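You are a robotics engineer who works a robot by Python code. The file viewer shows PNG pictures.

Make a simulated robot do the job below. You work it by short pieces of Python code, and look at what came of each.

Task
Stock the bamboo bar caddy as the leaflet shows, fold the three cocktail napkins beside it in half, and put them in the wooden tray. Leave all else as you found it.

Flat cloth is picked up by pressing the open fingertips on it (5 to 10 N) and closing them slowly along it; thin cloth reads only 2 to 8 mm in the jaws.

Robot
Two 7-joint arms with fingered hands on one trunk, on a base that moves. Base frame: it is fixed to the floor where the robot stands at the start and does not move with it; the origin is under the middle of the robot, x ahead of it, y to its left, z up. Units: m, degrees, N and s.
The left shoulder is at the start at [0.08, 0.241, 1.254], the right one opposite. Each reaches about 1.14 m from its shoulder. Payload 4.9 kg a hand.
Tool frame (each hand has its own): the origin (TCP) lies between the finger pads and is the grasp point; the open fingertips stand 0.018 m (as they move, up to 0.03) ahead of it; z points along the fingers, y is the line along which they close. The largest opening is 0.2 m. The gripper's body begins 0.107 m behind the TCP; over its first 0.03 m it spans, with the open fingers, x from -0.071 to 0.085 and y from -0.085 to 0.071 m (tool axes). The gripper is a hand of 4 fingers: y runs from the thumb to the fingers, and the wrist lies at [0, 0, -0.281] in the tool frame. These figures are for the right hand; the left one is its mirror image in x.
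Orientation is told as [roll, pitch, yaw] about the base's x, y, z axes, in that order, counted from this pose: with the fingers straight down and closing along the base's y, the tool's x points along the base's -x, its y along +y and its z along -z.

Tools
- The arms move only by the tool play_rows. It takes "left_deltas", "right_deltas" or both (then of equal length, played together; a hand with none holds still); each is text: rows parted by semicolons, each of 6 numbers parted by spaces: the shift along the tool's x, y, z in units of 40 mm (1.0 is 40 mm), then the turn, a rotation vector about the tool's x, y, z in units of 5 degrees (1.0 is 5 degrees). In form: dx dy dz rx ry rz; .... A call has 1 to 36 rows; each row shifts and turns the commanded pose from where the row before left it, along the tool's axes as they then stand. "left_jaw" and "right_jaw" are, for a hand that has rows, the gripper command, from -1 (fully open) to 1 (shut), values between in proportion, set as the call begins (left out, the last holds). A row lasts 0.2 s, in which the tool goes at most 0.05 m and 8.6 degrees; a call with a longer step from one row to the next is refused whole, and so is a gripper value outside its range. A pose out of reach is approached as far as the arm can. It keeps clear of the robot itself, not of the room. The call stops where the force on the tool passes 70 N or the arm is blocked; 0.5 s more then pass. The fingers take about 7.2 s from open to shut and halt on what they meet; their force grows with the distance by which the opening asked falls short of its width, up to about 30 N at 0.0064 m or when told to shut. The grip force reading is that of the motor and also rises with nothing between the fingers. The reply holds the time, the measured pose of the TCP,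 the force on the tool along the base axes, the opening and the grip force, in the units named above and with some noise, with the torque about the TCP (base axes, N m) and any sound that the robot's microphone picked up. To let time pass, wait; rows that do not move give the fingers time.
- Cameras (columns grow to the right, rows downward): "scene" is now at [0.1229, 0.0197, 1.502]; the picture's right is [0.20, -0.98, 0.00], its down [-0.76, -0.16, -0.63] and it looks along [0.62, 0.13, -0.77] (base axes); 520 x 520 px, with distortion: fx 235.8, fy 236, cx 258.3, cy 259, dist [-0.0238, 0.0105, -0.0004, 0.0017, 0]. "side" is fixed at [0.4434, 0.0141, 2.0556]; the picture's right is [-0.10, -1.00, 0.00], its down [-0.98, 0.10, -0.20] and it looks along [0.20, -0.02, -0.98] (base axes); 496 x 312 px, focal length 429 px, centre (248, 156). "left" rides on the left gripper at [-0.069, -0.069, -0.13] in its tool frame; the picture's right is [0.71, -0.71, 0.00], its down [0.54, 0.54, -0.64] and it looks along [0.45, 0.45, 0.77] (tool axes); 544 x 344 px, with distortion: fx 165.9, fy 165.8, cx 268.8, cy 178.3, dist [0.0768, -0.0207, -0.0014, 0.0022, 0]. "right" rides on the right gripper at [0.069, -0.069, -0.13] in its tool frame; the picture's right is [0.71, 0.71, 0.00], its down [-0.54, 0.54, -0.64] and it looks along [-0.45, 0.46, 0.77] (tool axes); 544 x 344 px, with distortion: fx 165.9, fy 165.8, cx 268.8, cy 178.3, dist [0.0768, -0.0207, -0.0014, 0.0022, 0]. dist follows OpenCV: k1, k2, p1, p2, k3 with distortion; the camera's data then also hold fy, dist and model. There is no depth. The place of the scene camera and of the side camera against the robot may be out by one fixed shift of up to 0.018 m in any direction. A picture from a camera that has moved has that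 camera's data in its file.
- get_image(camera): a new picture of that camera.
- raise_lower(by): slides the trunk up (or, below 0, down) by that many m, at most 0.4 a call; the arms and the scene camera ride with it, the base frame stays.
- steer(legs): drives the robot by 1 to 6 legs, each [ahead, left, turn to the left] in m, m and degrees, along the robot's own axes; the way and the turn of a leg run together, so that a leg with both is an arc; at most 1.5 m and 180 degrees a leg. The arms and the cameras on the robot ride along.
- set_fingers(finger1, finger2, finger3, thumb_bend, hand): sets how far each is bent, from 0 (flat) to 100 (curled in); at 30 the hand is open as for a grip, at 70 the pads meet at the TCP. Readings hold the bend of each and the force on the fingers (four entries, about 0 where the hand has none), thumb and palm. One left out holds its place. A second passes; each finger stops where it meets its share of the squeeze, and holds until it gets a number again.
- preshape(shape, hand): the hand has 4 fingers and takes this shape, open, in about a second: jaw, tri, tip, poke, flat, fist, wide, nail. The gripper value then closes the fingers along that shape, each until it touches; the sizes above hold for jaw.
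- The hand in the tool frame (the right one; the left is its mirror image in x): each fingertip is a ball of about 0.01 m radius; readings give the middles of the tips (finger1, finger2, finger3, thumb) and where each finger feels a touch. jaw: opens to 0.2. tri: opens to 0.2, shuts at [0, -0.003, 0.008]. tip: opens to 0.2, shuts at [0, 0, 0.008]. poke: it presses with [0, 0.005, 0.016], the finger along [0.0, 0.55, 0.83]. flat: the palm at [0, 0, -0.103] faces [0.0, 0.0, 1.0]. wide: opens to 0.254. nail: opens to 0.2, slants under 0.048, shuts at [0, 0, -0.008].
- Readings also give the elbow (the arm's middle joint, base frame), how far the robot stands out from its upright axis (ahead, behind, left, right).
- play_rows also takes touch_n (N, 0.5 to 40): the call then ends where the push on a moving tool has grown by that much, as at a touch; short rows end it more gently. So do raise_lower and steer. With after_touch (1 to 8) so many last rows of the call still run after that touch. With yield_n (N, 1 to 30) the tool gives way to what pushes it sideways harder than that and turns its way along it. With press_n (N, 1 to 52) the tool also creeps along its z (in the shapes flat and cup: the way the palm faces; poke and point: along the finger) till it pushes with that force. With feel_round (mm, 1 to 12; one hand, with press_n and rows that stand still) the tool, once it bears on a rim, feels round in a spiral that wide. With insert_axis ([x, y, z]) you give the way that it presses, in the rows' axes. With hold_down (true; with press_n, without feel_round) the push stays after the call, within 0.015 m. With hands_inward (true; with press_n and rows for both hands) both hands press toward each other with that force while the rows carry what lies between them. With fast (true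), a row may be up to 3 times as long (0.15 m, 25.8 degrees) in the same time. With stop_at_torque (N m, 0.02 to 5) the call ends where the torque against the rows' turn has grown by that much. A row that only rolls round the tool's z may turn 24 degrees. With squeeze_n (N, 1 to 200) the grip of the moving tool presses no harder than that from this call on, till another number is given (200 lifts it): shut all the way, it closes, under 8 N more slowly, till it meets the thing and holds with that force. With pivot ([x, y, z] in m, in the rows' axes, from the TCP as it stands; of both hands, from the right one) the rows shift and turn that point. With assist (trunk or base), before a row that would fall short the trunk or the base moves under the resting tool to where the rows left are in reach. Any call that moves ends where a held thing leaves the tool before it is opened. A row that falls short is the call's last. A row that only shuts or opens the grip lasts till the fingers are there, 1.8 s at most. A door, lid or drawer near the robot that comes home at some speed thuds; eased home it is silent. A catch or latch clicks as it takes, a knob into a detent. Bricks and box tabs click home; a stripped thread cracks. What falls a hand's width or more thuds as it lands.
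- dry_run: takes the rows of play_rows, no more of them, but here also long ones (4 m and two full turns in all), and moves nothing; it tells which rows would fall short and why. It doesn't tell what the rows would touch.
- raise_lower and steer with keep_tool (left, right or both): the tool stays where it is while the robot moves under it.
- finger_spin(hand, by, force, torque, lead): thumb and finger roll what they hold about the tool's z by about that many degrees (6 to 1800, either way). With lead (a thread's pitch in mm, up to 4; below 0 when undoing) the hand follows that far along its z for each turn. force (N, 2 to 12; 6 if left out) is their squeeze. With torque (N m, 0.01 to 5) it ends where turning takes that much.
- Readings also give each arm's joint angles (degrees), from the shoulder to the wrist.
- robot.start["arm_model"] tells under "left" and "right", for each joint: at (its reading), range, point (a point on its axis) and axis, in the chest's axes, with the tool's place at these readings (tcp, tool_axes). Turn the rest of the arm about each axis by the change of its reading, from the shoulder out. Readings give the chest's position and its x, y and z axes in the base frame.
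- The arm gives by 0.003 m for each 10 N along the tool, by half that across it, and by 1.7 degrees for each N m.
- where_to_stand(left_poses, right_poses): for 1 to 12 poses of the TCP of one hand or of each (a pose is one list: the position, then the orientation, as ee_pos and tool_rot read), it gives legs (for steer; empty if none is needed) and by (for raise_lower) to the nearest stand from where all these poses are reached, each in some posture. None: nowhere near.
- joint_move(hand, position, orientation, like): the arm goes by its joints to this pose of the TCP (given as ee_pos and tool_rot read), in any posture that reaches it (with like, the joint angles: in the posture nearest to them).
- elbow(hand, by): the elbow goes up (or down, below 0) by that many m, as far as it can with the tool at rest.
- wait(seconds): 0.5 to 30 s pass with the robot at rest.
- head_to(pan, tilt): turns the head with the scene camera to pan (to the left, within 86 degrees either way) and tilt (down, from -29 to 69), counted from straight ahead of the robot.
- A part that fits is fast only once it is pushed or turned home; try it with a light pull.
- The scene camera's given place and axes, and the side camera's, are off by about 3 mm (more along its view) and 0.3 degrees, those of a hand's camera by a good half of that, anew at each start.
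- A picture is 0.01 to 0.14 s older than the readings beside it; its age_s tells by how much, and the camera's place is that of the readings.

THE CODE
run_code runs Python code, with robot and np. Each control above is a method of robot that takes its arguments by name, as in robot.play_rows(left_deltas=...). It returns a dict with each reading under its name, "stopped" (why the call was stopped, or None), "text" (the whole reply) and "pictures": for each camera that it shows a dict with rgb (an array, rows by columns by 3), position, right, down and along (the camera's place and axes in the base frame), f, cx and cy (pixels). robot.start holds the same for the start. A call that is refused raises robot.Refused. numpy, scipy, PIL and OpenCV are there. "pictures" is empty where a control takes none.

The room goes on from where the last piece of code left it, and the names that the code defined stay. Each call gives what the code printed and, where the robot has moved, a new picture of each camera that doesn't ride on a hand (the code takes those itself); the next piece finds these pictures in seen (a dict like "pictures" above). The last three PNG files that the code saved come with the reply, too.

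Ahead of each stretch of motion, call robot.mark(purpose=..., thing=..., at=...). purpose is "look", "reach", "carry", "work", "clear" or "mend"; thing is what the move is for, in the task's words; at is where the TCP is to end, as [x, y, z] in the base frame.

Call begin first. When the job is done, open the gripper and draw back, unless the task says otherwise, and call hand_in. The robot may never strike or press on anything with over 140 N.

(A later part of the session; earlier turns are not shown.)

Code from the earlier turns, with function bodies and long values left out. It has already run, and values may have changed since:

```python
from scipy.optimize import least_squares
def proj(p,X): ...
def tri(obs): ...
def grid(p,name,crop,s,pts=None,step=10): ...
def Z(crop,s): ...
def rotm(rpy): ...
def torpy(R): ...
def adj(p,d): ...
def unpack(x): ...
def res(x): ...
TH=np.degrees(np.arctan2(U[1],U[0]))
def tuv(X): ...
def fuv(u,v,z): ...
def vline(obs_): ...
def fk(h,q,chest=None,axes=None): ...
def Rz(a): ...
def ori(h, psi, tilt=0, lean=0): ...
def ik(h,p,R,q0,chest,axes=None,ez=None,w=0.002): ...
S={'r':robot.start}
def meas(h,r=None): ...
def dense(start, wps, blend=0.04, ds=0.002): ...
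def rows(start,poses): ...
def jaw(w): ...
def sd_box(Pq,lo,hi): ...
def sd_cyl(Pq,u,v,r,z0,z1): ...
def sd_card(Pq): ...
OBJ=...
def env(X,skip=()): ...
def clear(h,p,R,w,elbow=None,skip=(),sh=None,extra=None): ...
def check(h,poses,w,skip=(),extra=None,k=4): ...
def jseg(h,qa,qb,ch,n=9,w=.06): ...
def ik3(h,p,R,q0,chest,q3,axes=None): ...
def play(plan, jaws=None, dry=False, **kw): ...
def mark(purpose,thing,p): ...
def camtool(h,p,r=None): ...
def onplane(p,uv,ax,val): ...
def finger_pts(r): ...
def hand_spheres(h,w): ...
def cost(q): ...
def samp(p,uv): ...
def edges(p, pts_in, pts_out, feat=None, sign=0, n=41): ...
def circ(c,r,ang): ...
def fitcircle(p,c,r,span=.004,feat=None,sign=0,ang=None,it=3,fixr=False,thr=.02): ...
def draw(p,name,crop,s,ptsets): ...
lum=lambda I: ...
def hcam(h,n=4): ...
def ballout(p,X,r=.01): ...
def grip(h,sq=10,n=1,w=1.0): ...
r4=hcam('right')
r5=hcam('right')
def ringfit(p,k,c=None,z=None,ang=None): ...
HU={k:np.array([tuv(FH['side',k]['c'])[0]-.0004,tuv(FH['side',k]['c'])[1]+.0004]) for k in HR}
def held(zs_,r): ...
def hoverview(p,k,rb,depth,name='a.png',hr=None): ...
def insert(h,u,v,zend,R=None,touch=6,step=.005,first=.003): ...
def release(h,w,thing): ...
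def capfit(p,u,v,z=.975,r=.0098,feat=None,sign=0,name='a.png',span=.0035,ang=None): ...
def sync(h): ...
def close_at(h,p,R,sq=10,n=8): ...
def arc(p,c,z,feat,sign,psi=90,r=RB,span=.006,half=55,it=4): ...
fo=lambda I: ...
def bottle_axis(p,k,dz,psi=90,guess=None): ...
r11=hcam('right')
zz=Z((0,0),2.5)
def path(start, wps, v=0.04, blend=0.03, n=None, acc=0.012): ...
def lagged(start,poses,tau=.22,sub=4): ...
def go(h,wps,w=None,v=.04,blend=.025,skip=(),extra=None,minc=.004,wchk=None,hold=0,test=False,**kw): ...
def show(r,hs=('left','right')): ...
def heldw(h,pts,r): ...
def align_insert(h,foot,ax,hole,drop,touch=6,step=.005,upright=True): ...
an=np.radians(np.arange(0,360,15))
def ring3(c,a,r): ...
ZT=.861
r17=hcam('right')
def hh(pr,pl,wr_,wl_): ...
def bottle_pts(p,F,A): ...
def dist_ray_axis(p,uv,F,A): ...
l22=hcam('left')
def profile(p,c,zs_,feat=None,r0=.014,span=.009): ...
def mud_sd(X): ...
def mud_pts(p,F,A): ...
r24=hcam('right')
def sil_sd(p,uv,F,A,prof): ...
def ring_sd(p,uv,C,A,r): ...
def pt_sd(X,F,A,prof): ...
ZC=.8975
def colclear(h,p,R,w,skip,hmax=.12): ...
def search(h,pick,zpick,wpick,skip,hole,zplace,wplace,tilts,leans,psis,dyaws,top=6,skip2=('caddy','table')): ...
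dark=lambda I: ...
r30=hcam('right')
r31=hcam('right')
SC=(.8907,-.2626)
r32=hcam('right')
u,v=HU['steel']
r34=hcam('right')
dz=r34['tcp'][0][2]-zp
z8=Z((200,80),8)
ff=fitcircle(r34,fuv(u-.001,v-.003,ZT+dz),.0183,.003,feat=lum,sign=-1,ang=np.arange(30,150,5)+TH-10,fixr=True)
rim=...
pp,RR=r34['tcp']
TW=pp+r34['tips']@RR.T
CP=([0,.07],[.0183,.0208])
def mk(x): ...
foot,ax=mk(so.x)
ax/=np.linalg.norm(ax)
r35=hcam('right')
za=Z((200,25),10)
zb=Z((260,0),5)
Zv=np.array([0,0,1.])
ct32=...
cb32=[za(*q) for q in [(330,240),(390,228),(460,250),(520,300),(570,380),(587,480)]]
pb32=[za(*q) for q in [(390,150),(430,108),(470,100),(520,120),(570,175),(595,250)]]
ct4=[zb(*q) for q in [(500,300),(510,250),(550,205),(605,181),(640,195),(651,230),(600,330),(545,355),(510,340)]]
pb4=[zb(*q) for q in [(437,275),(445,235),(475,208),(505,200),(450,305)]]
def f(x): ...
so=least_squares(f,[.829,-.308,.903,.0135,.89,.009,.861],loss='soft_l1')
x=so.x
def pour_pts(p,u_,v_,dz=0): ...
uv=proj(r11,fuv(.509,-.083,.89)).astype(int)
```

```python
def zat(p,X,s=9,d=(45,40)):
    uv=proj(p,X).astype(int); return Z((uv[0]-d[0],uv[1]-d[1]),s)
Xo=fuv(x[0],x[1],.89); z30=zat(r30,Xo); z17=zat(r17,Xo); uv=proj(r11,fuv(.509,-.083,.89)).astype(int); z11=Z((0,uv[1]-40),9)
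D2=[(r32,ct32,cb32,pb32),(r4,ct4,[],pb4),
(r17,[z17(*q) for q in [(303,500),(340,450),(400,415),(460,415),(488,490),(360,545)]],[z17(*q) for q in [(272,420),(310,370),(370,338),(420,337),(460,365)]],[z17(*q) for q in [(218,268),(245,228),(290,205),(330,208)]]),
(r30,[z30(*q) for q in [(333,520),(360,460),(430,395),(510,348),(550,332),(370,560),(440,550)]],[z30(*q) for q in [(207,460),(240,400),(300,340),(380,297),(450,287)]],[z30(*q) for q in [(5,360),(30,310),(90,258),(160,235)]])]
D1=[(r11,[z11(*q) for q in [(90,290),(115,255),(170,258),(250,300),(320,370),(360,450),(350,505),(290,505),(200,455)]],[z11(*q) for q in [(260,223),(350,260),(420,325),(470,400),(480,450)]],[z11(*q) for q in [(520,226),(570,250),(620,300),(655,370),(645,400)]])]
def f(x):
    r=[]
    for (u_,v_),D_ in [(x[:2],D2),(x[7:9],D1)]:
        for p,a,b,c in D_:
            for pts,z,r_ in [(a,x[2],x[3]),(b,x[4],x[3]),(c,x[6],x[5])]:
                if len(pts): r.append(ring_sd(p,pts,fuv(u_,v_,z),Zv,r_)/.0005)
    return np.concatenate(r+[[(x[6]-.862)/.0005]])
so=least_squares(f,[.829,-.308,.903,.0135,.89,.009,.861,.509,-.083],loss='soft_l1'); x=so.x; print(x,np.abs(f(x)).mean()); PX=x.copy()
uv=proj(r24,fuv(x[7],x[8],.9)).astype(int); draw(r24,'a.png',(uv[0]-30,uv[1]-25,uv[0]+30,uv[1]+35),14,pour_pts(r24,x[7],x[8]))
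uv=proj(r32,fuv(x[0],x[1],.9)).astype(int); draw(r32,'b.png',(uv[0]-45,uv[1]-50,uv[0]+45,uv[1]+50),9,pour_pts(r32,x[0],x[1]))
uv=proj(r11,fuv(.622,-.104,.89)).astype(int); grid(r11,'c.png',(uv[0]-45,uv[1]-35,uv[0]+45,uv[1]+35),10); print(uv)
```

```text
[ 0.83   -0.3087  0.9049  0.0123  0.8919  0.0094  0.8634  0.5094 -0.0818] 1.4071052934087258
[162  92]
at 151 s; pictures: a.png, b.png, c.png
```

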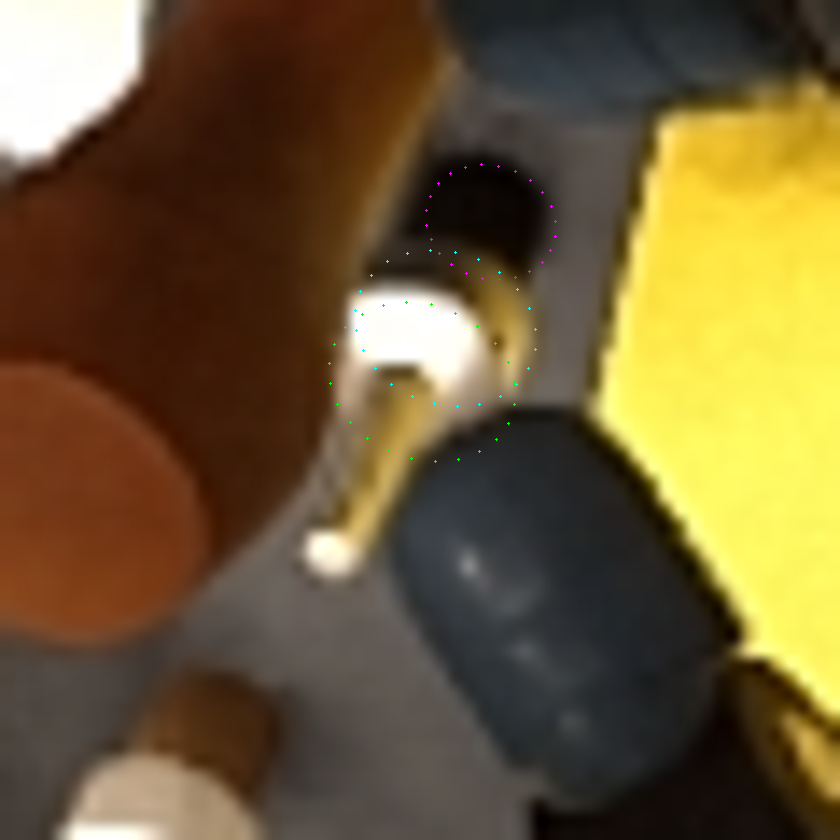

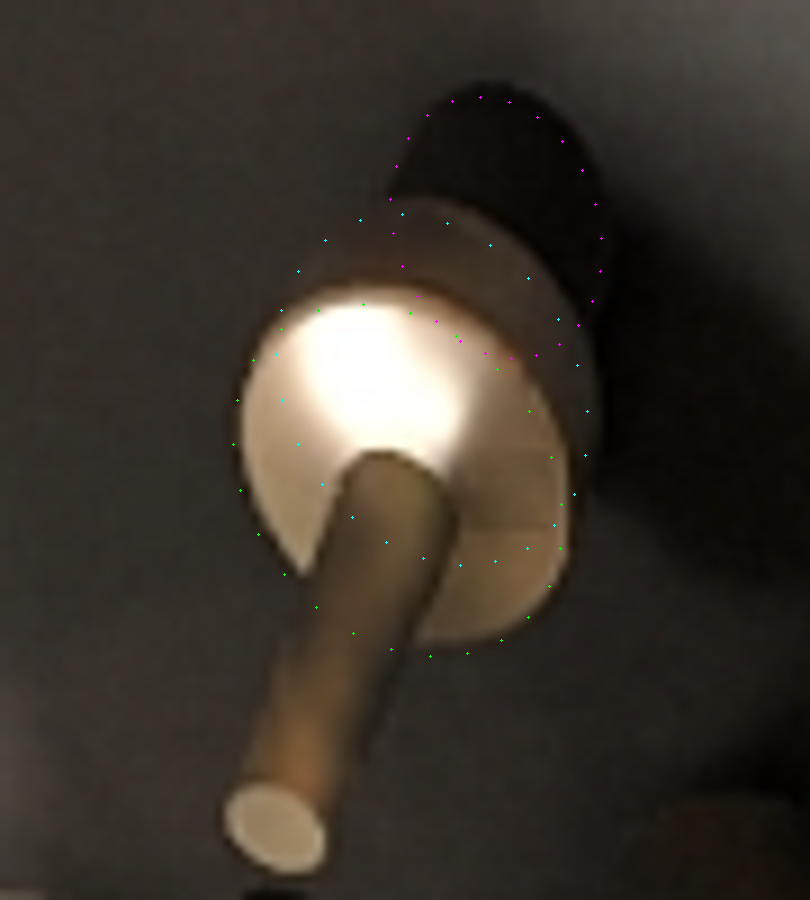

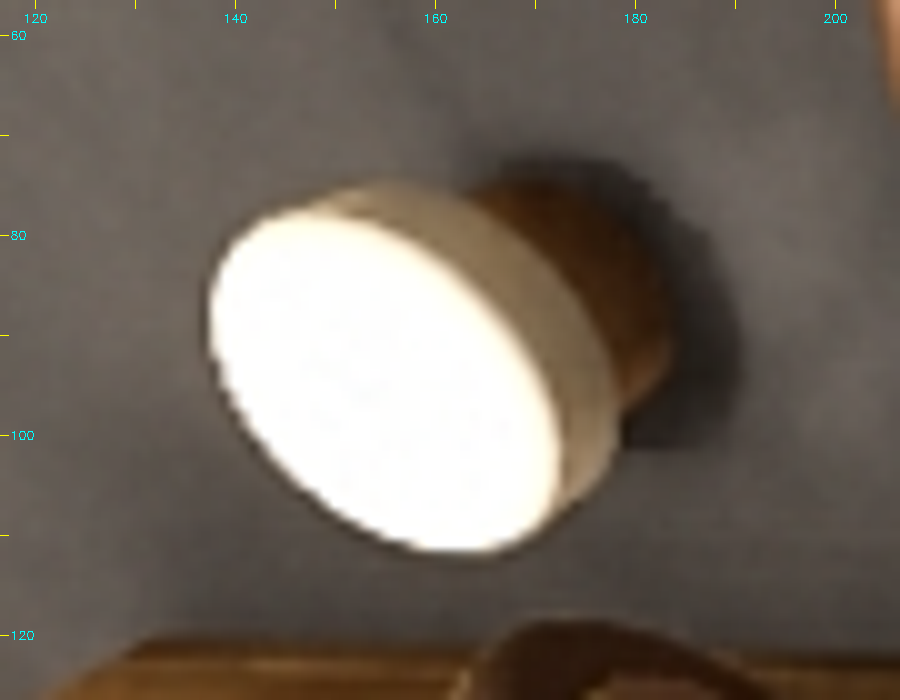

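```python
def tcam(p):
    pp,R=p['tcp']; q=dict(p); q['position']=(np.array(p['position'])-pp)@R
    for k in ['right','down','along']: q[k]=np.array(p[k])@R
    return q
for p,pts in [(r5,[(822,375),(738,357),(523,372),(622,372)]),(r4,[(876,342),(775,324),(462,336),(587,345)])]:
    ct=tcam(p); print(p['tips'][0],'f1 j2',onplane(ct,zz(*pts[0]),1,-.012),'j3',onplane(ct,zz(*pts[1]),1,-.011),'th j2',onplane(ct,zz(*pts[2]),0,.012),'j3',onplane(ct,zz(*pts[3]),0,.011))
ct=tcam(r5); print('f2 j2',onplane(ct,zz(817,578),0,.012),'j3',onplane(ct,zz(762,478),0,.011),'f3 j2',onplane(ct,zz(535,580),1,-.012),onplane(ct,zz(592,480),1,-.011))
zc_=Z((162-45,92-35),10)
top=[zc_(*q) for q in [(208,310),(235,240),(310,210),(400,230),(490,305),(548,400),(560,470),(530,530),(460,553),(370,530),(280,460),(222,375)]]
cb=[zc_(*q) for q in [(390,182),(470,205),(550,275),(605,360),(620,430)]]; pb=[zc_(*q) for q in [(520,178),(580,195),(640,255),(672,335)]]
fs=fitcircle(l22,fuv(.622,-.104,.908),.0165,.003,feat=lum,sign=-1); print(tuv(fs['c']),fs['r'])
def f(x): return np.r_[ring_sd(r11,top,fuv(x[0],x[1],x[2]),Zv,x[3]),ring_sd(l22,fs['px'],fuv(x[0],x[1],x[2]),Zv,x[3])*.5,ring_sd(r11,cb,fuv(x[0],x[1],x[4]),Zv,x[3]),ring_sd(r11,pb,fuv(x[0],x[1],.862),Zv,x[5]),(x[:2]-[.6218,-.1039])*.5]/.0005
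so=least_squares(f,[.622,-.104,.908,.0165,.894,.011],loss='soft_l1'); SX=so.x; print(SX)
```

```text
[0.0176 0.     0.0085] f1 j2 [ 0.0586 -0.012  -0.0482] j3 [ 0.0394 -0.011  -0.0124] th j2 [ 0.012  -0.0595 -0.0479] j3 [ 0.011  -0.0339 -0.0147]
[0.0319 0.0002 0.0086] f1 j2 [ 0.0705 -0.012  -0.0498] j3 [ 0.0536 -0.011  -0.0111] th j2 [ 0.012  -0.0726 -0.0502] j3 [ 0.011  -0.0474 -0.0156]
f2 j2 [ 0.012   0.0599 -0.0455] j3 [ 0.011   0.0399 -0.0087] f3 j2 [-0.0558 -0.012  -0.0482] [-0.0338 -0.011  -0.0142]
[ 0.6223 -0.1064  0.908 ] 0.01557998040487351
[ 0.6226 -0.1039  0.9053  0.016   0.8907  0.012 ]
at 151 s; pictures: none, as the robot has not moved
```

```python
def finger_pts(r):
    rs=[.01,.0176,.032,.04,.11]
    return [(.06,-.11,.012),(np.interp(r,rs,[.052,.059,.0715,.075,.096]),np.interp(r,rs,[-.047,-.048,-.05,-.05,-.06]),.014),(np.interp(r,rs,[.03,.037,.0505,.056,.108]),np.interp(r,rs,[-.012,-.013,-.013,-.013,-.018]),.012),(r,.008,.01)]
OBJ['steel']=[.5872,-.186,.021,.943]
for k in ['p1','p2','p2s','p3']: del OBJ[k]
PP={'A':(.5092,-.0822),'B':(.829,-.3083),'C':(.8975,.188)}
def put_pourer(k,c,dz=0): OBJ['po'+k]=[c[0],c[1],.013,.907+dz]; OBJ['po'+k+'s']=[c[0],c[1],.006,.944+dz]
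for k,c in PP.items(): put_pourer(k,c)
OBJ['stop1']=[.6224,-.104,.0165,.908]; OBJ['stop2']=[.898,.034,.0165,.908]
def placemap(h,hole,z,w,skip=(),tilts=(0,6,12),leans=range(0,360,30),psis=range(45,136,5),top=5):
    out=[]
    for t in tilts:
        for l in (leans if t else [0]):
            for ps_ in psis:
                R=ori(h,ps_,t,l); c=colclear(h,fuv(*hole,z)-R[:,2]*.008,R,w,list(skip)+['caddy','table'],.15); out.append((float(c[0]),c[1],t,l,ps_))
    for t in tilts: print('  ',sorted([o for o in out if o[2]==t],key=lambda o:-o[0])[:top])
    return out
for k in ['p1','p2','p3']:
    print(k); placemap('right',HU[k],.909,.034,top=4)
```

```text
p1
   [(0.8, 'red', 0, 0, 95), (-0.3, 'green_c', 0, 0, 75), (-0.8, 'green_c', 0, 0, 90), (-2.4, 'green_c', 0, 0, 80)]
   [(5.4, 'green_c', 6, 210, 90), (5.2, 'green_c', 6, 180, 90), (4.4, 'red', 6, 240, 95), (4.2, 'green_c', 6, 240, 90)]
   [(10.6, 'green_c', 12, 240, 80), (10.2, 'green_c', 12, 240, 90), (9.7, 'green_c', 12, 240, 85), (8.1, 'green_c', 12, 270, 80)]
p2
   [(7.2, 'blue', 0, 0, 125), (6.8, 'red', 0, 0, 130), (3.0, 'blue', 0, 0, 120), (2.2, 'red', 0, 0, 45)]
   [(9.1, 'blue', 6, 120, 120), (8.8, 'blue_c', 6, 150, 120), (8.7, 'card', 6, 120, 125), (7.9, 'blue', 6, 90, 120)]
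   [(11.4, 'blue', 12, 120, 115), (10.5, 'blue_c', 12, 240, 45), (9.8, 'card', 12, 120, 120), (8.8, 'blue', 12, 90, 115)]
p3
   [(13.6, 'blue', 0, 0, 100), (13.2, 'red_s', 0, 0, 90), (13.0, 'red_s', 0, 0, 95), (11.6, 'blue', 0, 0, 85)]
   [(17.3, 'card', 6, 210, 100), (16.0, 'mud', 6, 210, 95), (15.6, 'blue', 6, 150, 85), (15.6, 'mud', 6, 240, 100)]
   [(15.2, 'card', 12, 240, 105), (12.4, 'mud', 12, 240, 100), (11.7, 'blue', 12, 240, 110), (11.0, 'red', 12, 120, 100)]
at 151 s; pictures: none, as the robot has not moved
```

```python
def slantclear(h,p,R,w,skip,d,L=.14):
    sp=hand_spheres(h,w); X=p+sp[:,:3]@R.T; hs=np.arange(0,L,.007); d=d/np.linalg.norm(d)
    XX=(X[None]+hs[:,None,None]*d).reshape(-1,3); rr=np.tile(sp[:,3],len(hs))
    dd={k:(v-rr).min() for k,v in env(XX,skip).items()}; return [(k,round(dd[k]*1e3)) for k in sorted(dd,key=dd.get)[:3]]
for t,l,ps_ in [(12,120,115),(12,90,85),(12,60,55),(10,120,117)]:
    R=ori('right',ps_,t,l); p=fuv(*PP['A'],.898)-R[:,2]*.008
    print(t,l,ps_,slantclear('right',p,R,.042,['table'],Zv),slantclear('right',p,R,.042,['table'],-R[:,2]))
save_=dict(OBJ)
put_pourer('A',HU['p2'],.011)
print('p1'); placemap('right',HU['p1'],.909,.034,tilts=(9,12),leans=range(195,286,15),psis=range(70,106,5),top=3)
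put_pourer('B',HU['p1'],.011)
print('p3 left'); placemap('left',HU['p3'],.909,.034,tilts=(10,13),leans=range(90,181,15),psis=range(75,111,5),top=3)
for t in [10,13]:
  for l in [165,180,195]:
    print('C pick',t,l,[(ps_,colclear('left',fuv(*PP['C'],.898)-ori('left',ps_,t,l)[:,2]*.008,ori('left',ps_,t,l),.04,['table','poC','poCs'])) for ps_ in [150,160,170,180]])
put_pourer('C',HU['p3'],.011)
print('s1 left'); placemap('left',HU['s1'],.91,.042,tilts=(10,14),leans=range(90,241,15),psis=range(70,116,5),top=3)
OBJ['stop2']=[*HU['s1'],.0165,.919]
print('s2 right'); placemap('right',HU['s2'],.91,.042,tilts=(10,14),leans=range(180,301,15),psis=list(range(70,116,5))+list(range(250,296,5)),top=4)
OBJ=save_
```

```text
12 120 115 [('card', -11), ('poA', 8), ('poAs', 15)] [('card', 6), ('poA', 7), ('poAs', 9)]
12 90 85 [('card', 6), ('poA', 8), ('poAs', 15)] [('poA', 7), ('poAs', 9), ('card', 26)]
12 60 55 [('poA', 8), ('poAs', 15), ('card', 17)] [('poA', 7), ('poAs', 9), ('easel', 33)]
10 120 117 [('card', -10), ('poA', 8), ('poAs', 15)] [('card', 1), ('poA', 7), ('poAs', 10)]
p1
   [(8.5, 'brass', 9, 210, 90), (8.2, 'green_c', 9, 225, 90), (7.1, 'brass', 9, 195, 90)]
   [(9.2, 'poA', 12, 225, 90), (9.1, 'poA', 12, 240, 90), (8.2, 'green_c', 12, 255, 90)]
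p3 left
   [(9.6, 'poA', 10, 135, 90), (9.5, 'card', 10, 150, 90), (9.2, 'red', 10, 120, 90)]
   [(8.2, 'poA', 13, 135, 85), (8.2, 'card', 13, 135, 90), (8.1, 'red', 13, 120, 90)]
C pick 10 165 [(150, (np.float64(-11.3), 'wall')), (160, (np.float64(-7.3), 'wall')), (170, (np.float64(-1.3), 'wall')), (180, (np.float64(4.7), 'tray'))]
C pick 10 180 [(150, (np.float64(-10.8), 'wall')), (160, (np.float64(-6.7), 'wall')), (170, (np.float64(-0.8), 'wall')), (180, (np.float64(3.5), 'tray'))]
C pick 10 195 [(150, (np.float64(-11.2), 'wall')), (160, (np.float64(-7.0), 'wall')), (170, (np.float64(-1.0), 'wall')), (180, (np.float64(2.8), 'tray'))]
C pick 13 165 [(150, (np.float64(-7.8), 'wall')), (160, (np.float64(-3.9), 'wall')), (170, (np.float64(-0.4), 'tray')), (180, (np.float64(3.4), 'tray'))]
C pick 13 180 [(150, (np.float64(-7.2), 'wall')), (160, (np.float64(-4.0), 'tray')), (170, (np.float64(-1.9), 'tray')), (180, (np.float64(1.9), 'tray'))]
C pick 13 195 [(150, (np.float64(-7.6), 'wall')), (160, (np.float64(-4.8), 'tray')), (170, (np.float64(-2.8), 'tray')), (180, (np.float64(1.1), 'tray'))]
s1 left
   [(7.4, 'card', 10, 195, 90), (7.1, 'blue_c', 10, 195, 80), (7.1, 'blue_c', 10, 195, 85)]
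   [(7.2, 'card', 14, 225, 75), (6.7, 'mud', 14, 225, 80), (6.7, 'mud', 14, 225, 90)]
s2 right
   [(9.4, 'stop2', 10, 210, 95), (9.4, 'stop2', 10, 210, 275), (8.7, 'mud', 10, 225, 95), (8.7, 'mud', 10, 225, 275)]
   [(7.5, 'stop2', 14, 225, 100), (7.5, 'stop2', 14, 225, 280), (6.8, 'card', 14, 225, 95), (6.8, 'card', 14, 225, 275)]
at 151 s; pictures: none, as the robot has not moved
```

```python
release('right',.054,'steel jigger')
RA=ori('right',85,12,90); gA=fuv(*PP['A'],.8978)-RA[:,2]*.008
p0,Rc=meas('right')
mark('reach','pourer',gA)
go('right',[(p0+[0,0,.065],Rc,.018),(fuv(.56,-.10,1.015),RA,.03),(gA-RA[:,2]*.095+fuv(.005,0,0),RA,.02),(gA-RA[:,2]*.055,RA,.012)],wchk=.054,minc=.003)
r36=hcam('right')
x=PX; draw(r36,'a.png',(210,85,330,205),9,pour_pts(r36,*PP['A']))
```

```text
released 0.0532 [0.1, 0.0, 0.0, 0.0, 0.0, 0.0] [-0.2, -0.7, 1.7]
14 rows; clearance [('steel', 5), ('brass', 11), ('caddy', 12), ('green_c', 15), ('orange', 15)]
t 155.0 stopped: 
right uvz [ 0.5093 -0.0687  0.9598] err [0.  0.5 0.4] [-0.   0.2  0.1] F [2.7, 0.0, 2.0] w 0.0534 ff [0.0, 0.1, 0.0, 0.0, 0.0, 0.0]
   q [17.0, 72.4, -111.4, 105.6, 65.2, -87.2, 136.1] elbow [ 0.435 -0.403  1.357]
at 155 s; pictures: scene, side, a.png
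```

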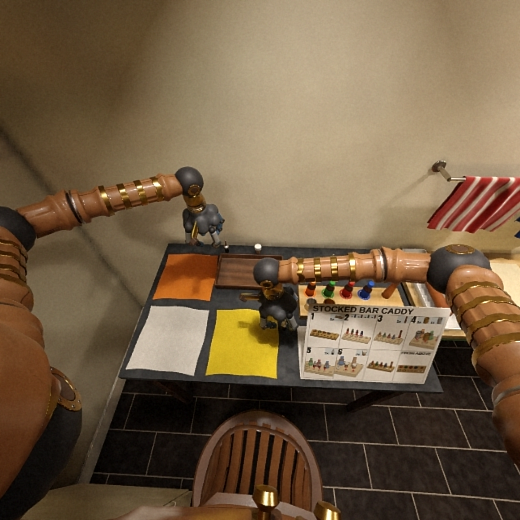

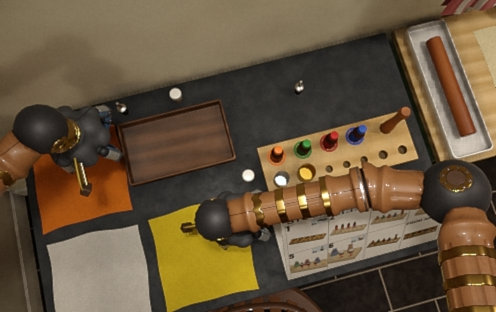

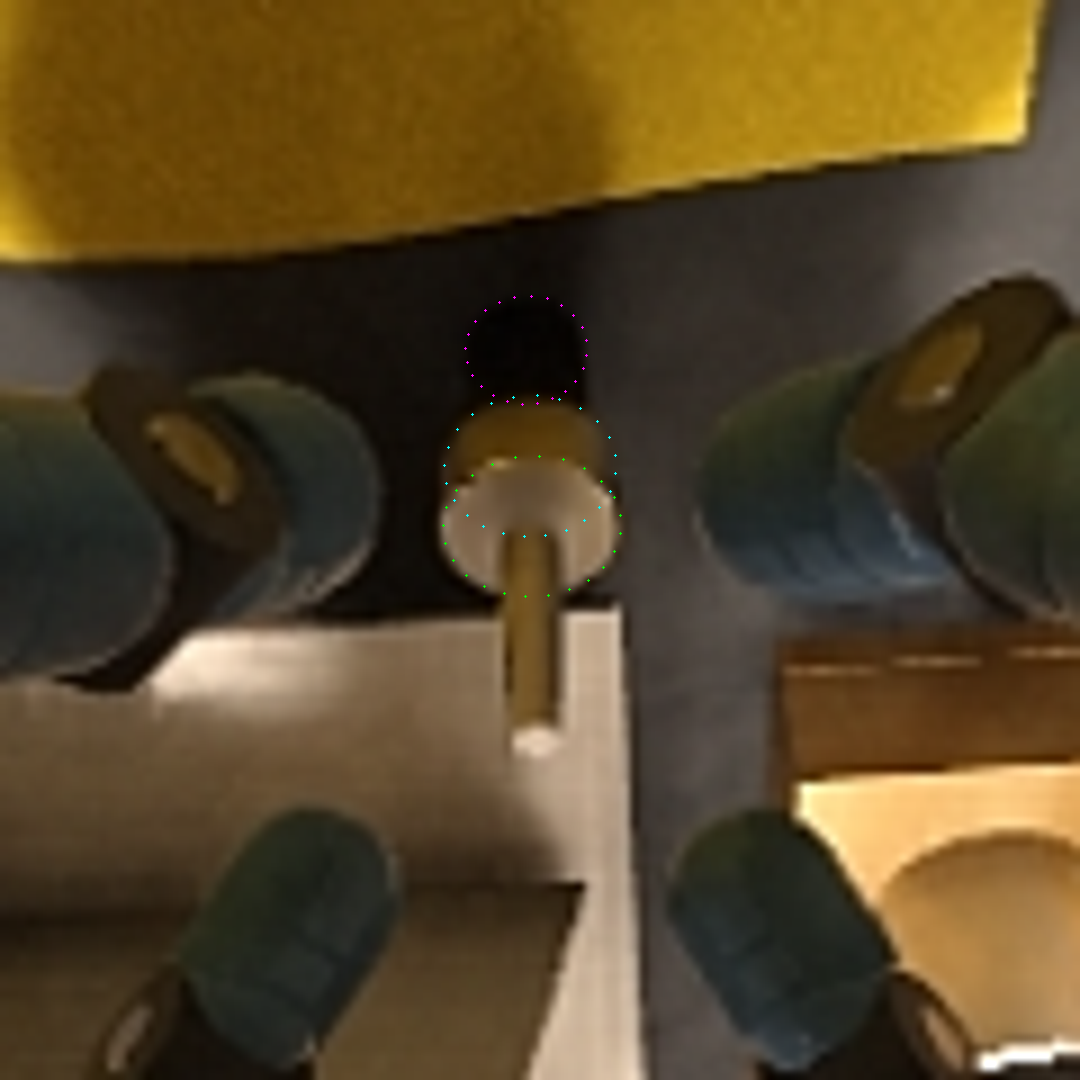

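```python
PP['A']=(.5092,-.0824); gA=fuv(*PP['A'],.8984)-RA[:,2]*.008
go('right',[(gA,RA,.011)],jaw(.042),wchk=.042)
close_at('right',gA,RA,sq=8,n=7); zp=meas('right')[0][2]; print(S['r']['right_fingertips'])
r37=hcam('right'); draw(r37,'a.png',(220,105,320,205),10,pour_pts(r37,*PP['A']))
```

```text
6 rows; clearance [('poA', 7), ('poAs', 8), ('table', 22), ('card', 28), ('caddy', 31)]
t 156.6 stopped: 
right uvz [ 0.5095 -0.081   0.906 ] err [ 0.3 -0.3 -0.2] [-0.  -0.   0.2] F [0.3, -0.4, 1.7] w 0.0412 ff [0.0, 0.1, 0.1, 0.0, 0.0, 0.2]
   q [17.5, 69.0, -114.9, 101.3, 61.6, -83.5, 134.1] elbow [ 0.424 -0.403  1.331]
t 158.0 stopped: 
right uvz [ 0.5094 -0.0808  0.9062] err [ 0.2 -0.1 -0. ] [-0.   0.1  0.1] F [0.4, 0.2, 2.0] w 0.0206 ff [7.9, 7.2, 8.2, 0.1, 6.9, 0.1]
   q [17.5, 69.1, -114.9, 101.4, 61.6, -83.4, 134.2] elbow [ 0.424 -0.403  1.331]
[[0.0204, -0.0008, 0.008], [0.0001, 0.0187, 0.0085], [-0.0192, -0.0003, 0.0082], [0.0003, -0.0201, 0.0084]]
at 158 s; pictures: scene, side, a.png
```

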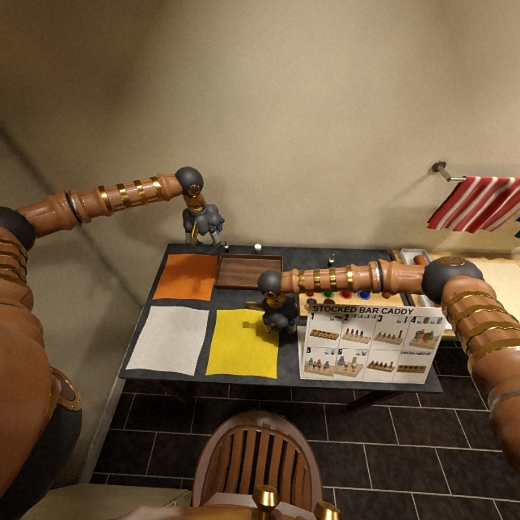

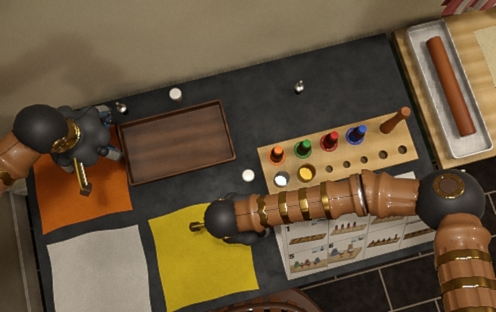

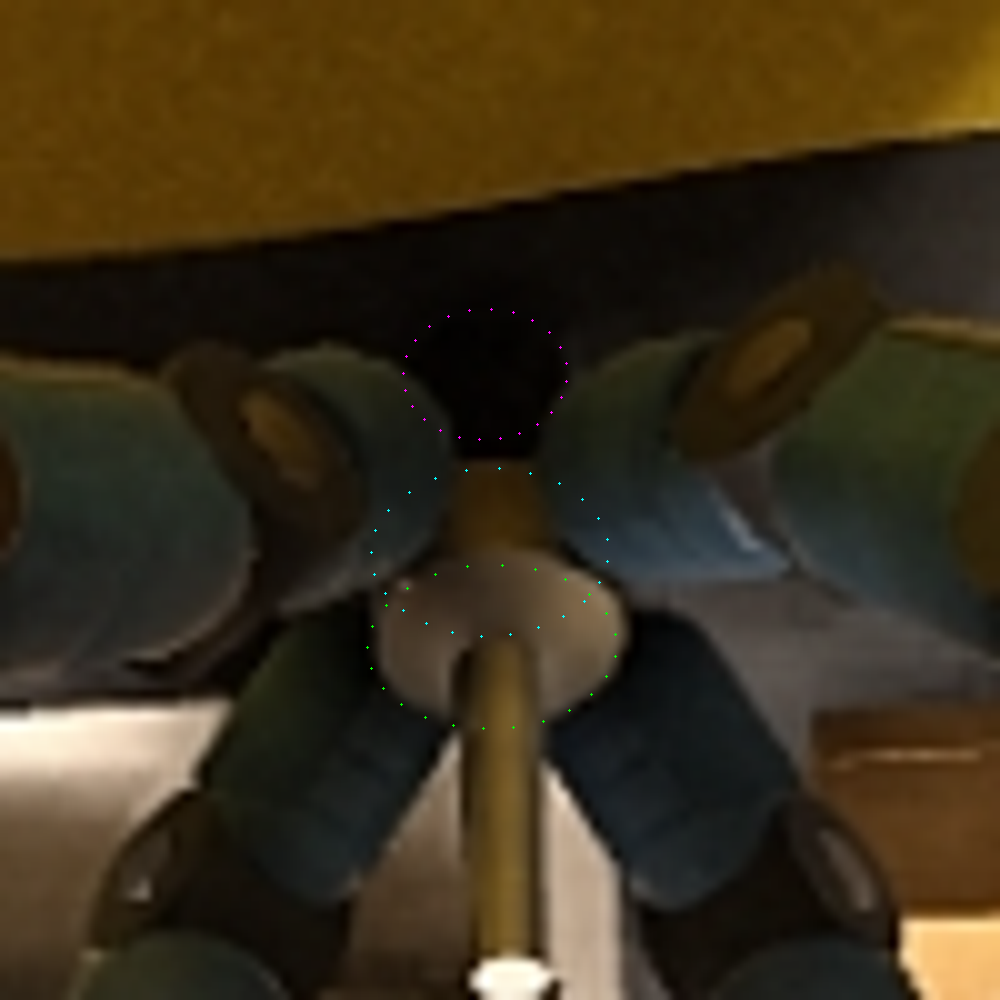

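```python
for k in ['poA','poAs']: del OBJ[k]
EX=heldw('right',[fuv(*PP['A'],z) for z in [.871,.885]],.0095)
u,v=HU['p2']; RA2=Rz(30)@RA; off=Rz(30)@(gA-fuv(*PP['A'],0))
mark('carry','pourer',fuv(u,v,.01)+off)
go('right',[(gA-RA[:,2]*.05,RA,.018),(fuv(.59,-.07,1.02),RA,.03),(fuv(.595,-.25,1.03),Rz(15)@RA,.035),(fuv(u,v,.12)+off,RA2,.025),(fuv(u,v,.046)+off,RA2,.012)],skip=['table'],extra=EX)
r38=hcam('right'); dz=r38['tcp'][0][2]-zp
draw(r38,'a.png',(225,105,315,205),10,pour_pts(r38,u,v,dz)+[proj(r38,circ(fuv(u,v,.8985),.0105,an))])
```

```text
24 rows; clearance [('caddy', 10), ('card', 15), ('blue_c', 21), ('red_c', 24), ('blue_s', 28)]
t 163.2 stopped: 
right uvz [ 0.5833 -0.3697  0.9516] err [ 0.4  0.2 -0.6] [0.  0.2 0. ] F [0.1, -0.6, 3.1] w 0.0208 ff [7.8, 7.1, 8.2, 0.0, 6.8, 0.1]
   q [47.7, 81.4, -120.2, 106.1, 60.1, -69.5, 80.3] elbow [ 0.309 -0.599  1.421]
at 163 s; pictures: scene, side, a.png
```

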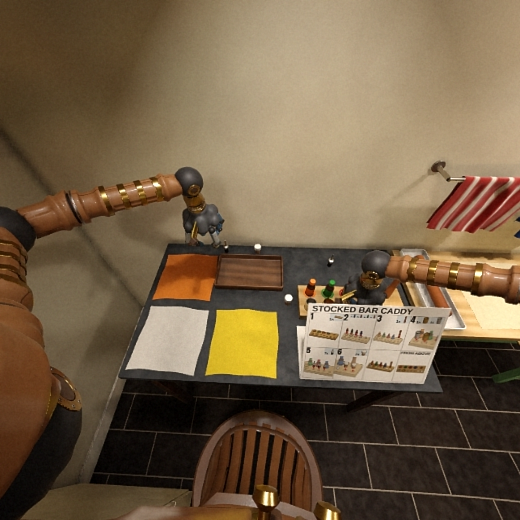

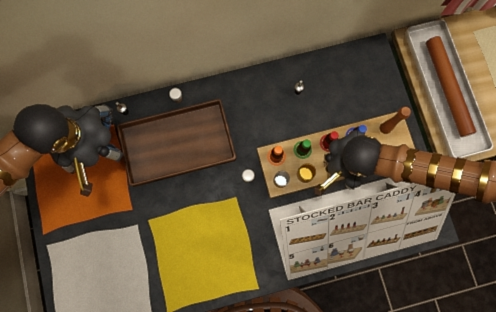

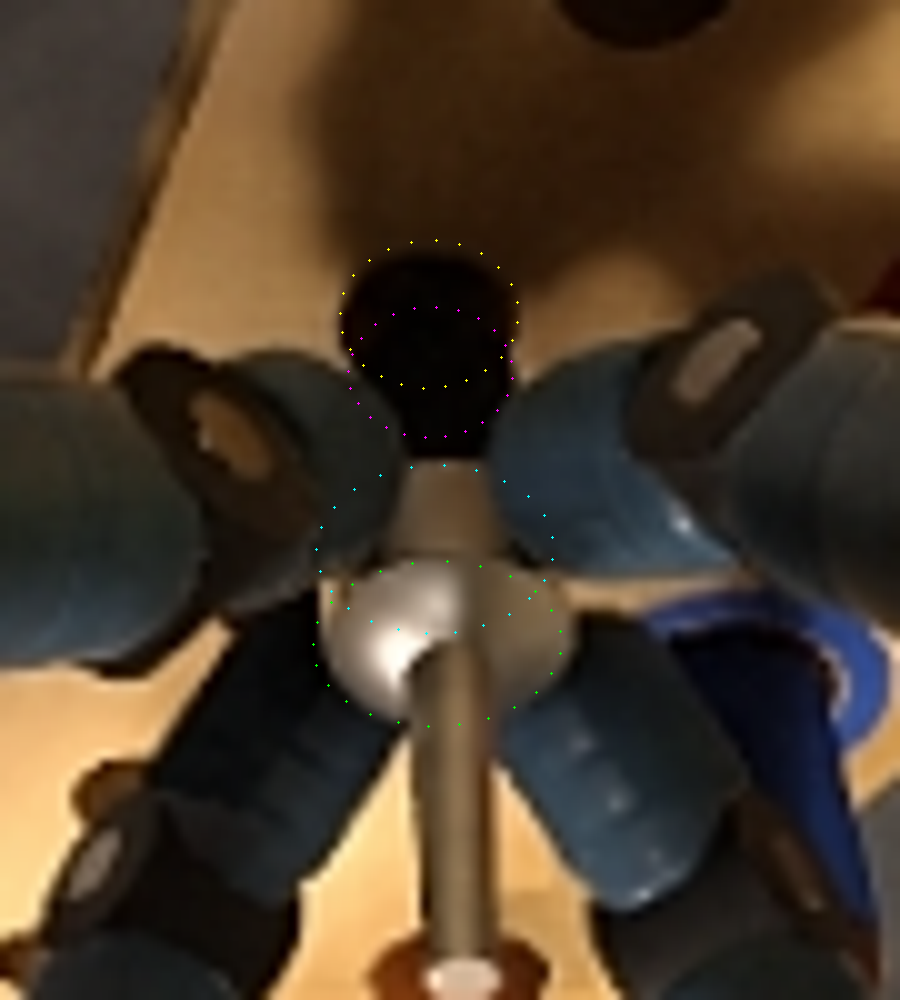

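```python
def bright(p,g=.5,k=1.):
    q=dict(p); q['rgb']=np.clip((p['rgb']/255.*k)**g*255,0,255).astype(np.uint8); return q
def pour_fit(p,u,v,dz,psi,zc_=.8985,name='a.png',rh=.0105):
    pb=bright(p,.45); x=PX; A=lambda h:np.arange(-h,h+1,6)+psi+TH
    fp=fitcircle(pb,fuv(u,v,x[6]+dz),x[5],.003,feat=lum,sign=1,ang=A(80),fixr=True,thr=.008)
    fh=fitcircle(pb,fuv(u,v,zc_),rh,.003,feat=lum,sign=1,ang=A(95),fixr=True,thr=.008)
    fc=fitcircle(p,fuv(u,v,x[2]+dz),x[3],.003,feat=lum,sign=-1,ang=np.r_[A(25),A(20)+100,A(20)-100,A(20)+140,A(20)-140],fixr=True)
    for nm,f in [('plug',fp),('hole',fh),('collar',fc)]: print(nm,None if f is None else (tuv(f['c']),f['n'],round(f['rms'],5)))
    print('tips',tuv(p['tcp'][0]+p['tcp'][1]@p['tips'].mean(0)))
    uv=proj(p,fuv(u,v,x[6]+dz)).astype(int); draw(pb,name,(uv[0]-35,uv[1]-25,uv[0]+35,uv[1]+45),14,[f['px'] for f in (fp,fh,fc) if f]); return fp,fh,fc
print('reference upright'); pour_fit(r36,*PP['A'],0,85,name='b.png')
fp,fh,fc=pour_fit(r38,u,v,dz,115)
```

```text
reference upright
plug (array([ 0.5089, -0.0829,  0.8634]), np.int64(27), np.float64(0.00031))
hole None
collar (array([ 0.5087, -0.0824,  0.9049]), np.int64(36), np.float64(0.00023))
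tips [ 0.5093 -0.0702  0.9517]
plug (array([ 0.5846, -0.3719,  0.9088]), np.int64(18), np.float64(0.00036))
hole (array([ 0.5843, -0.373 ,  0.8985]), np.int64(32), np.float64(0.00019))
collar (array([ 0.5844, -0.3701,  0.9503]), np.int64(30), np.float64(0.0003))
tips [ 0.5836 -0.3711  0.9434]
at 163 s; pictures: b.png, a.png
```

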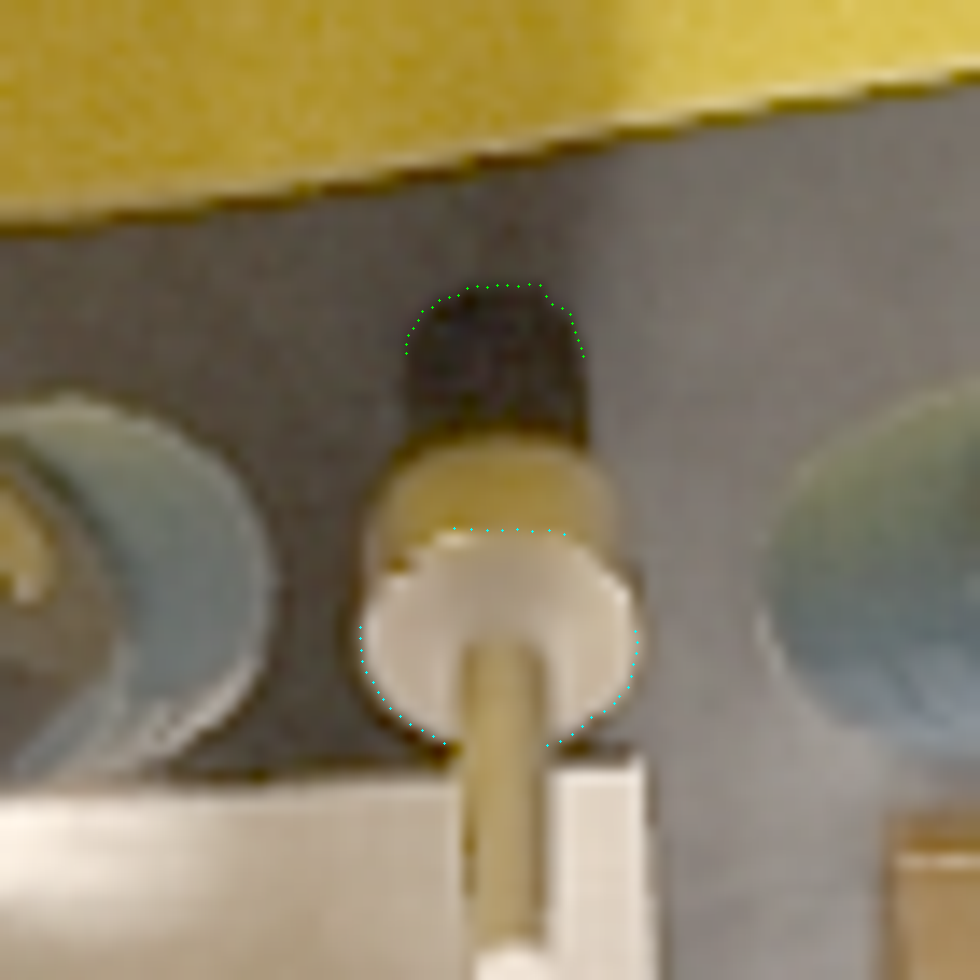

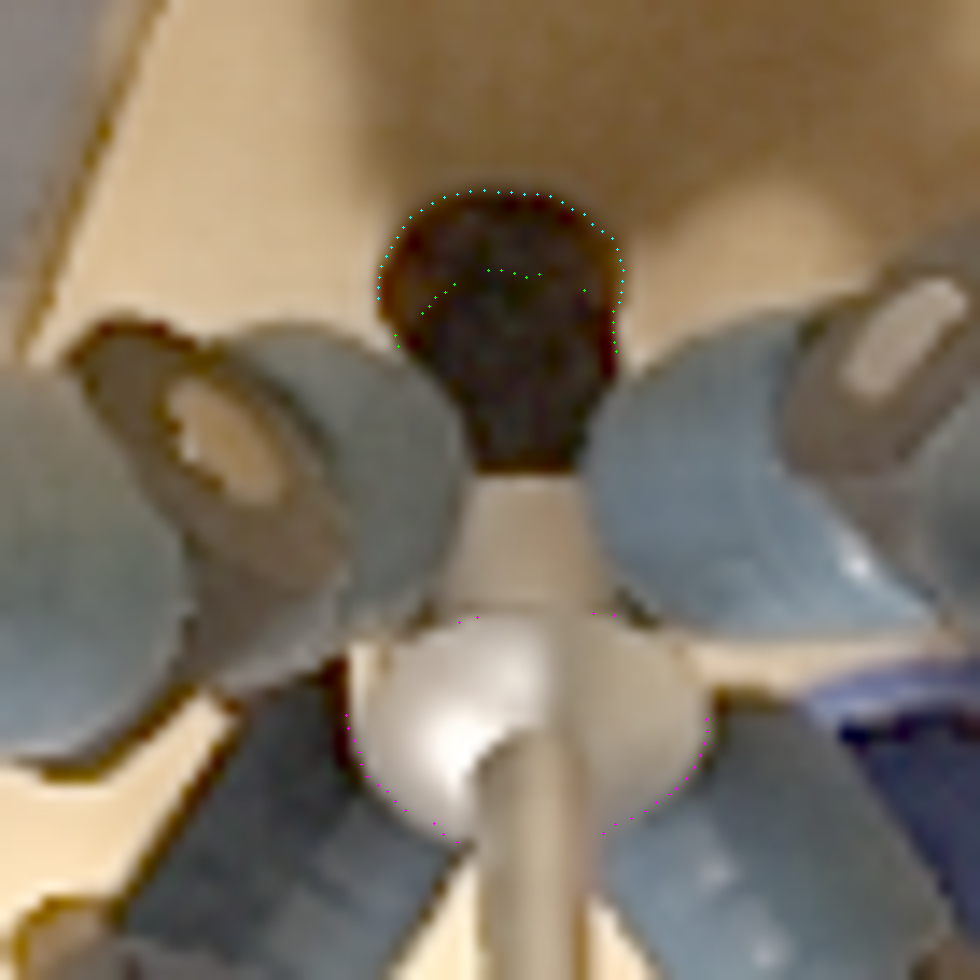

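```python
def axv(tilt,azim): a=fuv(np.tan(np.radians(tilt))*np.cos(np.radians(azim)),np.tan(np.radians(tilt))*np.sin(np.radians(azim)),1); return a/np.linalg.norm(a)
r=align_insert('right',fuv(.5845,-.372,.908),axv(2,110),(.5841,-.3722),.039,touch=5,step=.004)
r39=hcam('right'); draw(bright(r39,.7),'a.png',(225,105,315,205),10,[proj(r39,circ(fuv(.5843,-.373,.8985),.0105,an))])
```

```text
t 166.1 stopped: stopped in row 12 (right hand): the force on the tool changed by as much as was asked; the
right uvz [ 0.5841 -0.3715  0.9207] err [0. 0. 0.] [0. 0. 0.] F [1.2, -1.8, 2.8] w 0.0212 ff [7.9, 6.9, 9.0, 0.0, 7.5, 0.1]
   q [47.8, 78.9, -121.4, 102.5, 60.1, -66.5, 77.7] elbow [ 0.306 -0.596  1.401]
went down 0.030963903378043778 foot z 0.8770360966219563
at 166 s; pictures: scene, side, a.png
```

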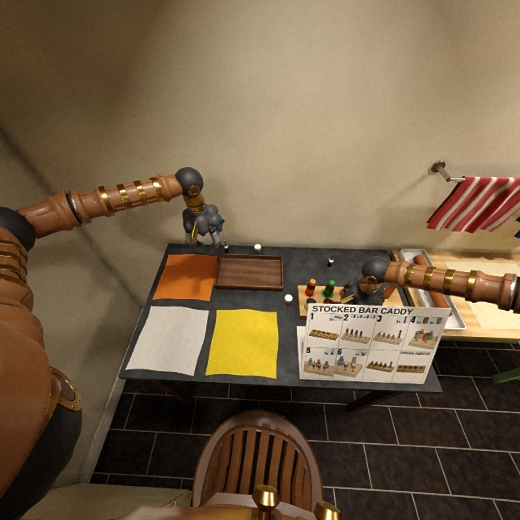

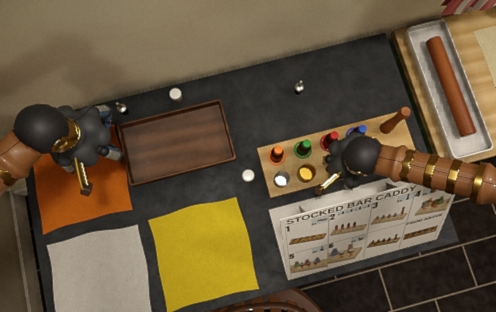

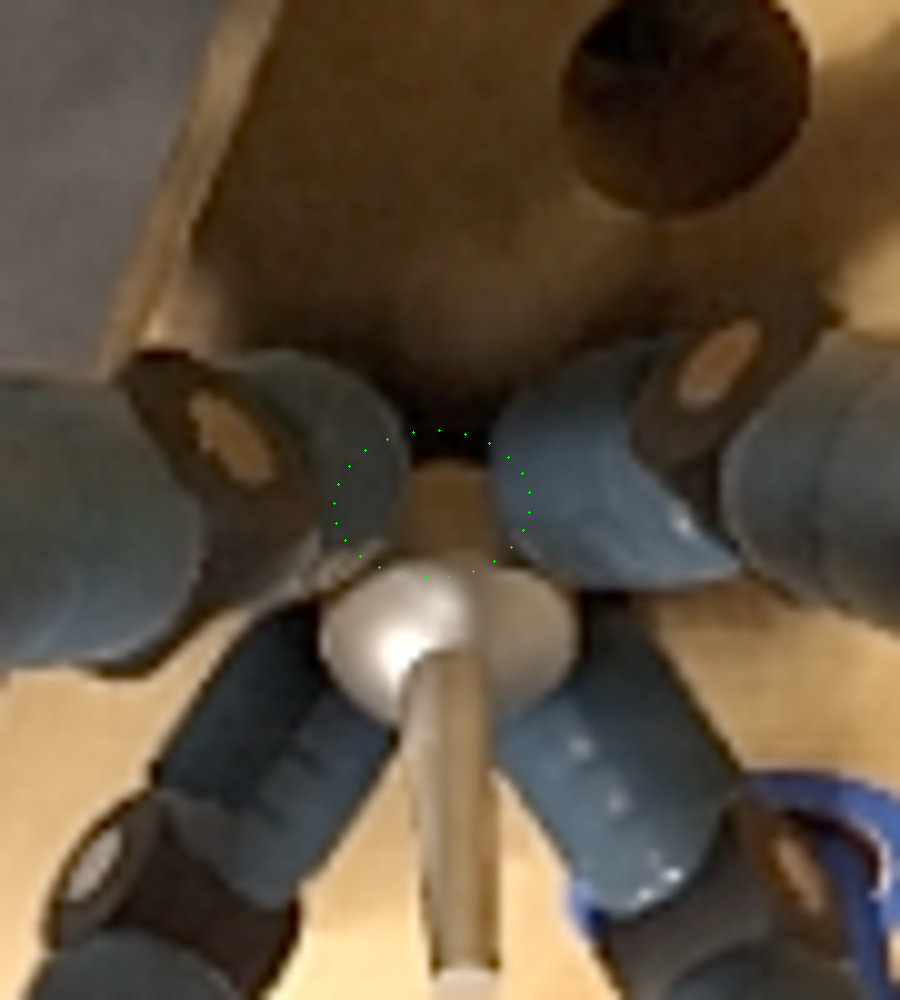

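```python
release('right',.036,'pourer'); r40=hcam('right')
def collar_z(p,u,v,name='b.png'):
    x=PX; best=None
    for dz_ in np.arange(.004,.018,.001):
        f=fitcircle(p,fuv(u,v,x[2]+dz_),x[3],.0025,feat=lum,sign=0,fixr=True,it=2)
        if f: 
            e=np.linalg.norm(tuv(f['c'])[:2]-[u,v])
            if best is None or e<best[0]: best=(e,dz_,f)
    print('collar risen by',best[1],'off',best[0]); uv=proj(p,best[2]['c']).astype(int); draw(bright(p,.7),name,(uv[0]-40,uv[1]-40,uv[0]+40,uv[1]+40),11,pour_pts(p,u,v,best[1])[:2])
collar_z(r40,.5843,-.3728)
put_pourer('A',(.584,-.372),.011)
RB_=ori('right',90,12,230); gB=fuv(*PP['B'],.8984)-RB_[:,2]*.008
p0,Rc=meas('right')
mark('reach','pourer',gB)
go('right',[(p0+[0,0,.06],Rc,.014),(p0+fuv(.01,0,.115),Rc,.022),(fuv(.76,-.32,1.04),RB_,.035),(gB+[0,0,.10],RB_,.025),(gB+[0,0,.055],RB_,.015)],wchk=.036,minc=.003)
r41=hcam('right'); x=PX; draw(r41,'a.png',(210,85,330,205),9,pour_pts(r41,*PP['B']))
```

```text
released 0.0384 [0.0, 0.0, 0.0, 0.0, 3.3, 0.0] [2.4, -2.3, 5.5]
collar risen by 0.011 off 0.0006473622781953735
19 rows; clearance [('caddy', 3), ('poA', 4), ('blue_c', 7), ('blue', 9), ('blue_s', 10)]
t 172.1 stopped: 
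right uvz [ 0.828  -0.3092  0.9591] err [ 0.   0.3 -2.1] [-0.  -0.4 -0.2] F [-1.2, 0.4, 1.9] w 0.0352 ff [0.0, 0.0, 0.0, 0.0, 0.1, 0.0]
   q [26.7, 72.6, -99.4, 55.9, 86.2, -62.2, 65.3] elbow [ 0.408 -0.467  1.368]
at 172 s; pictures: scene, side, b.png, a.png
```

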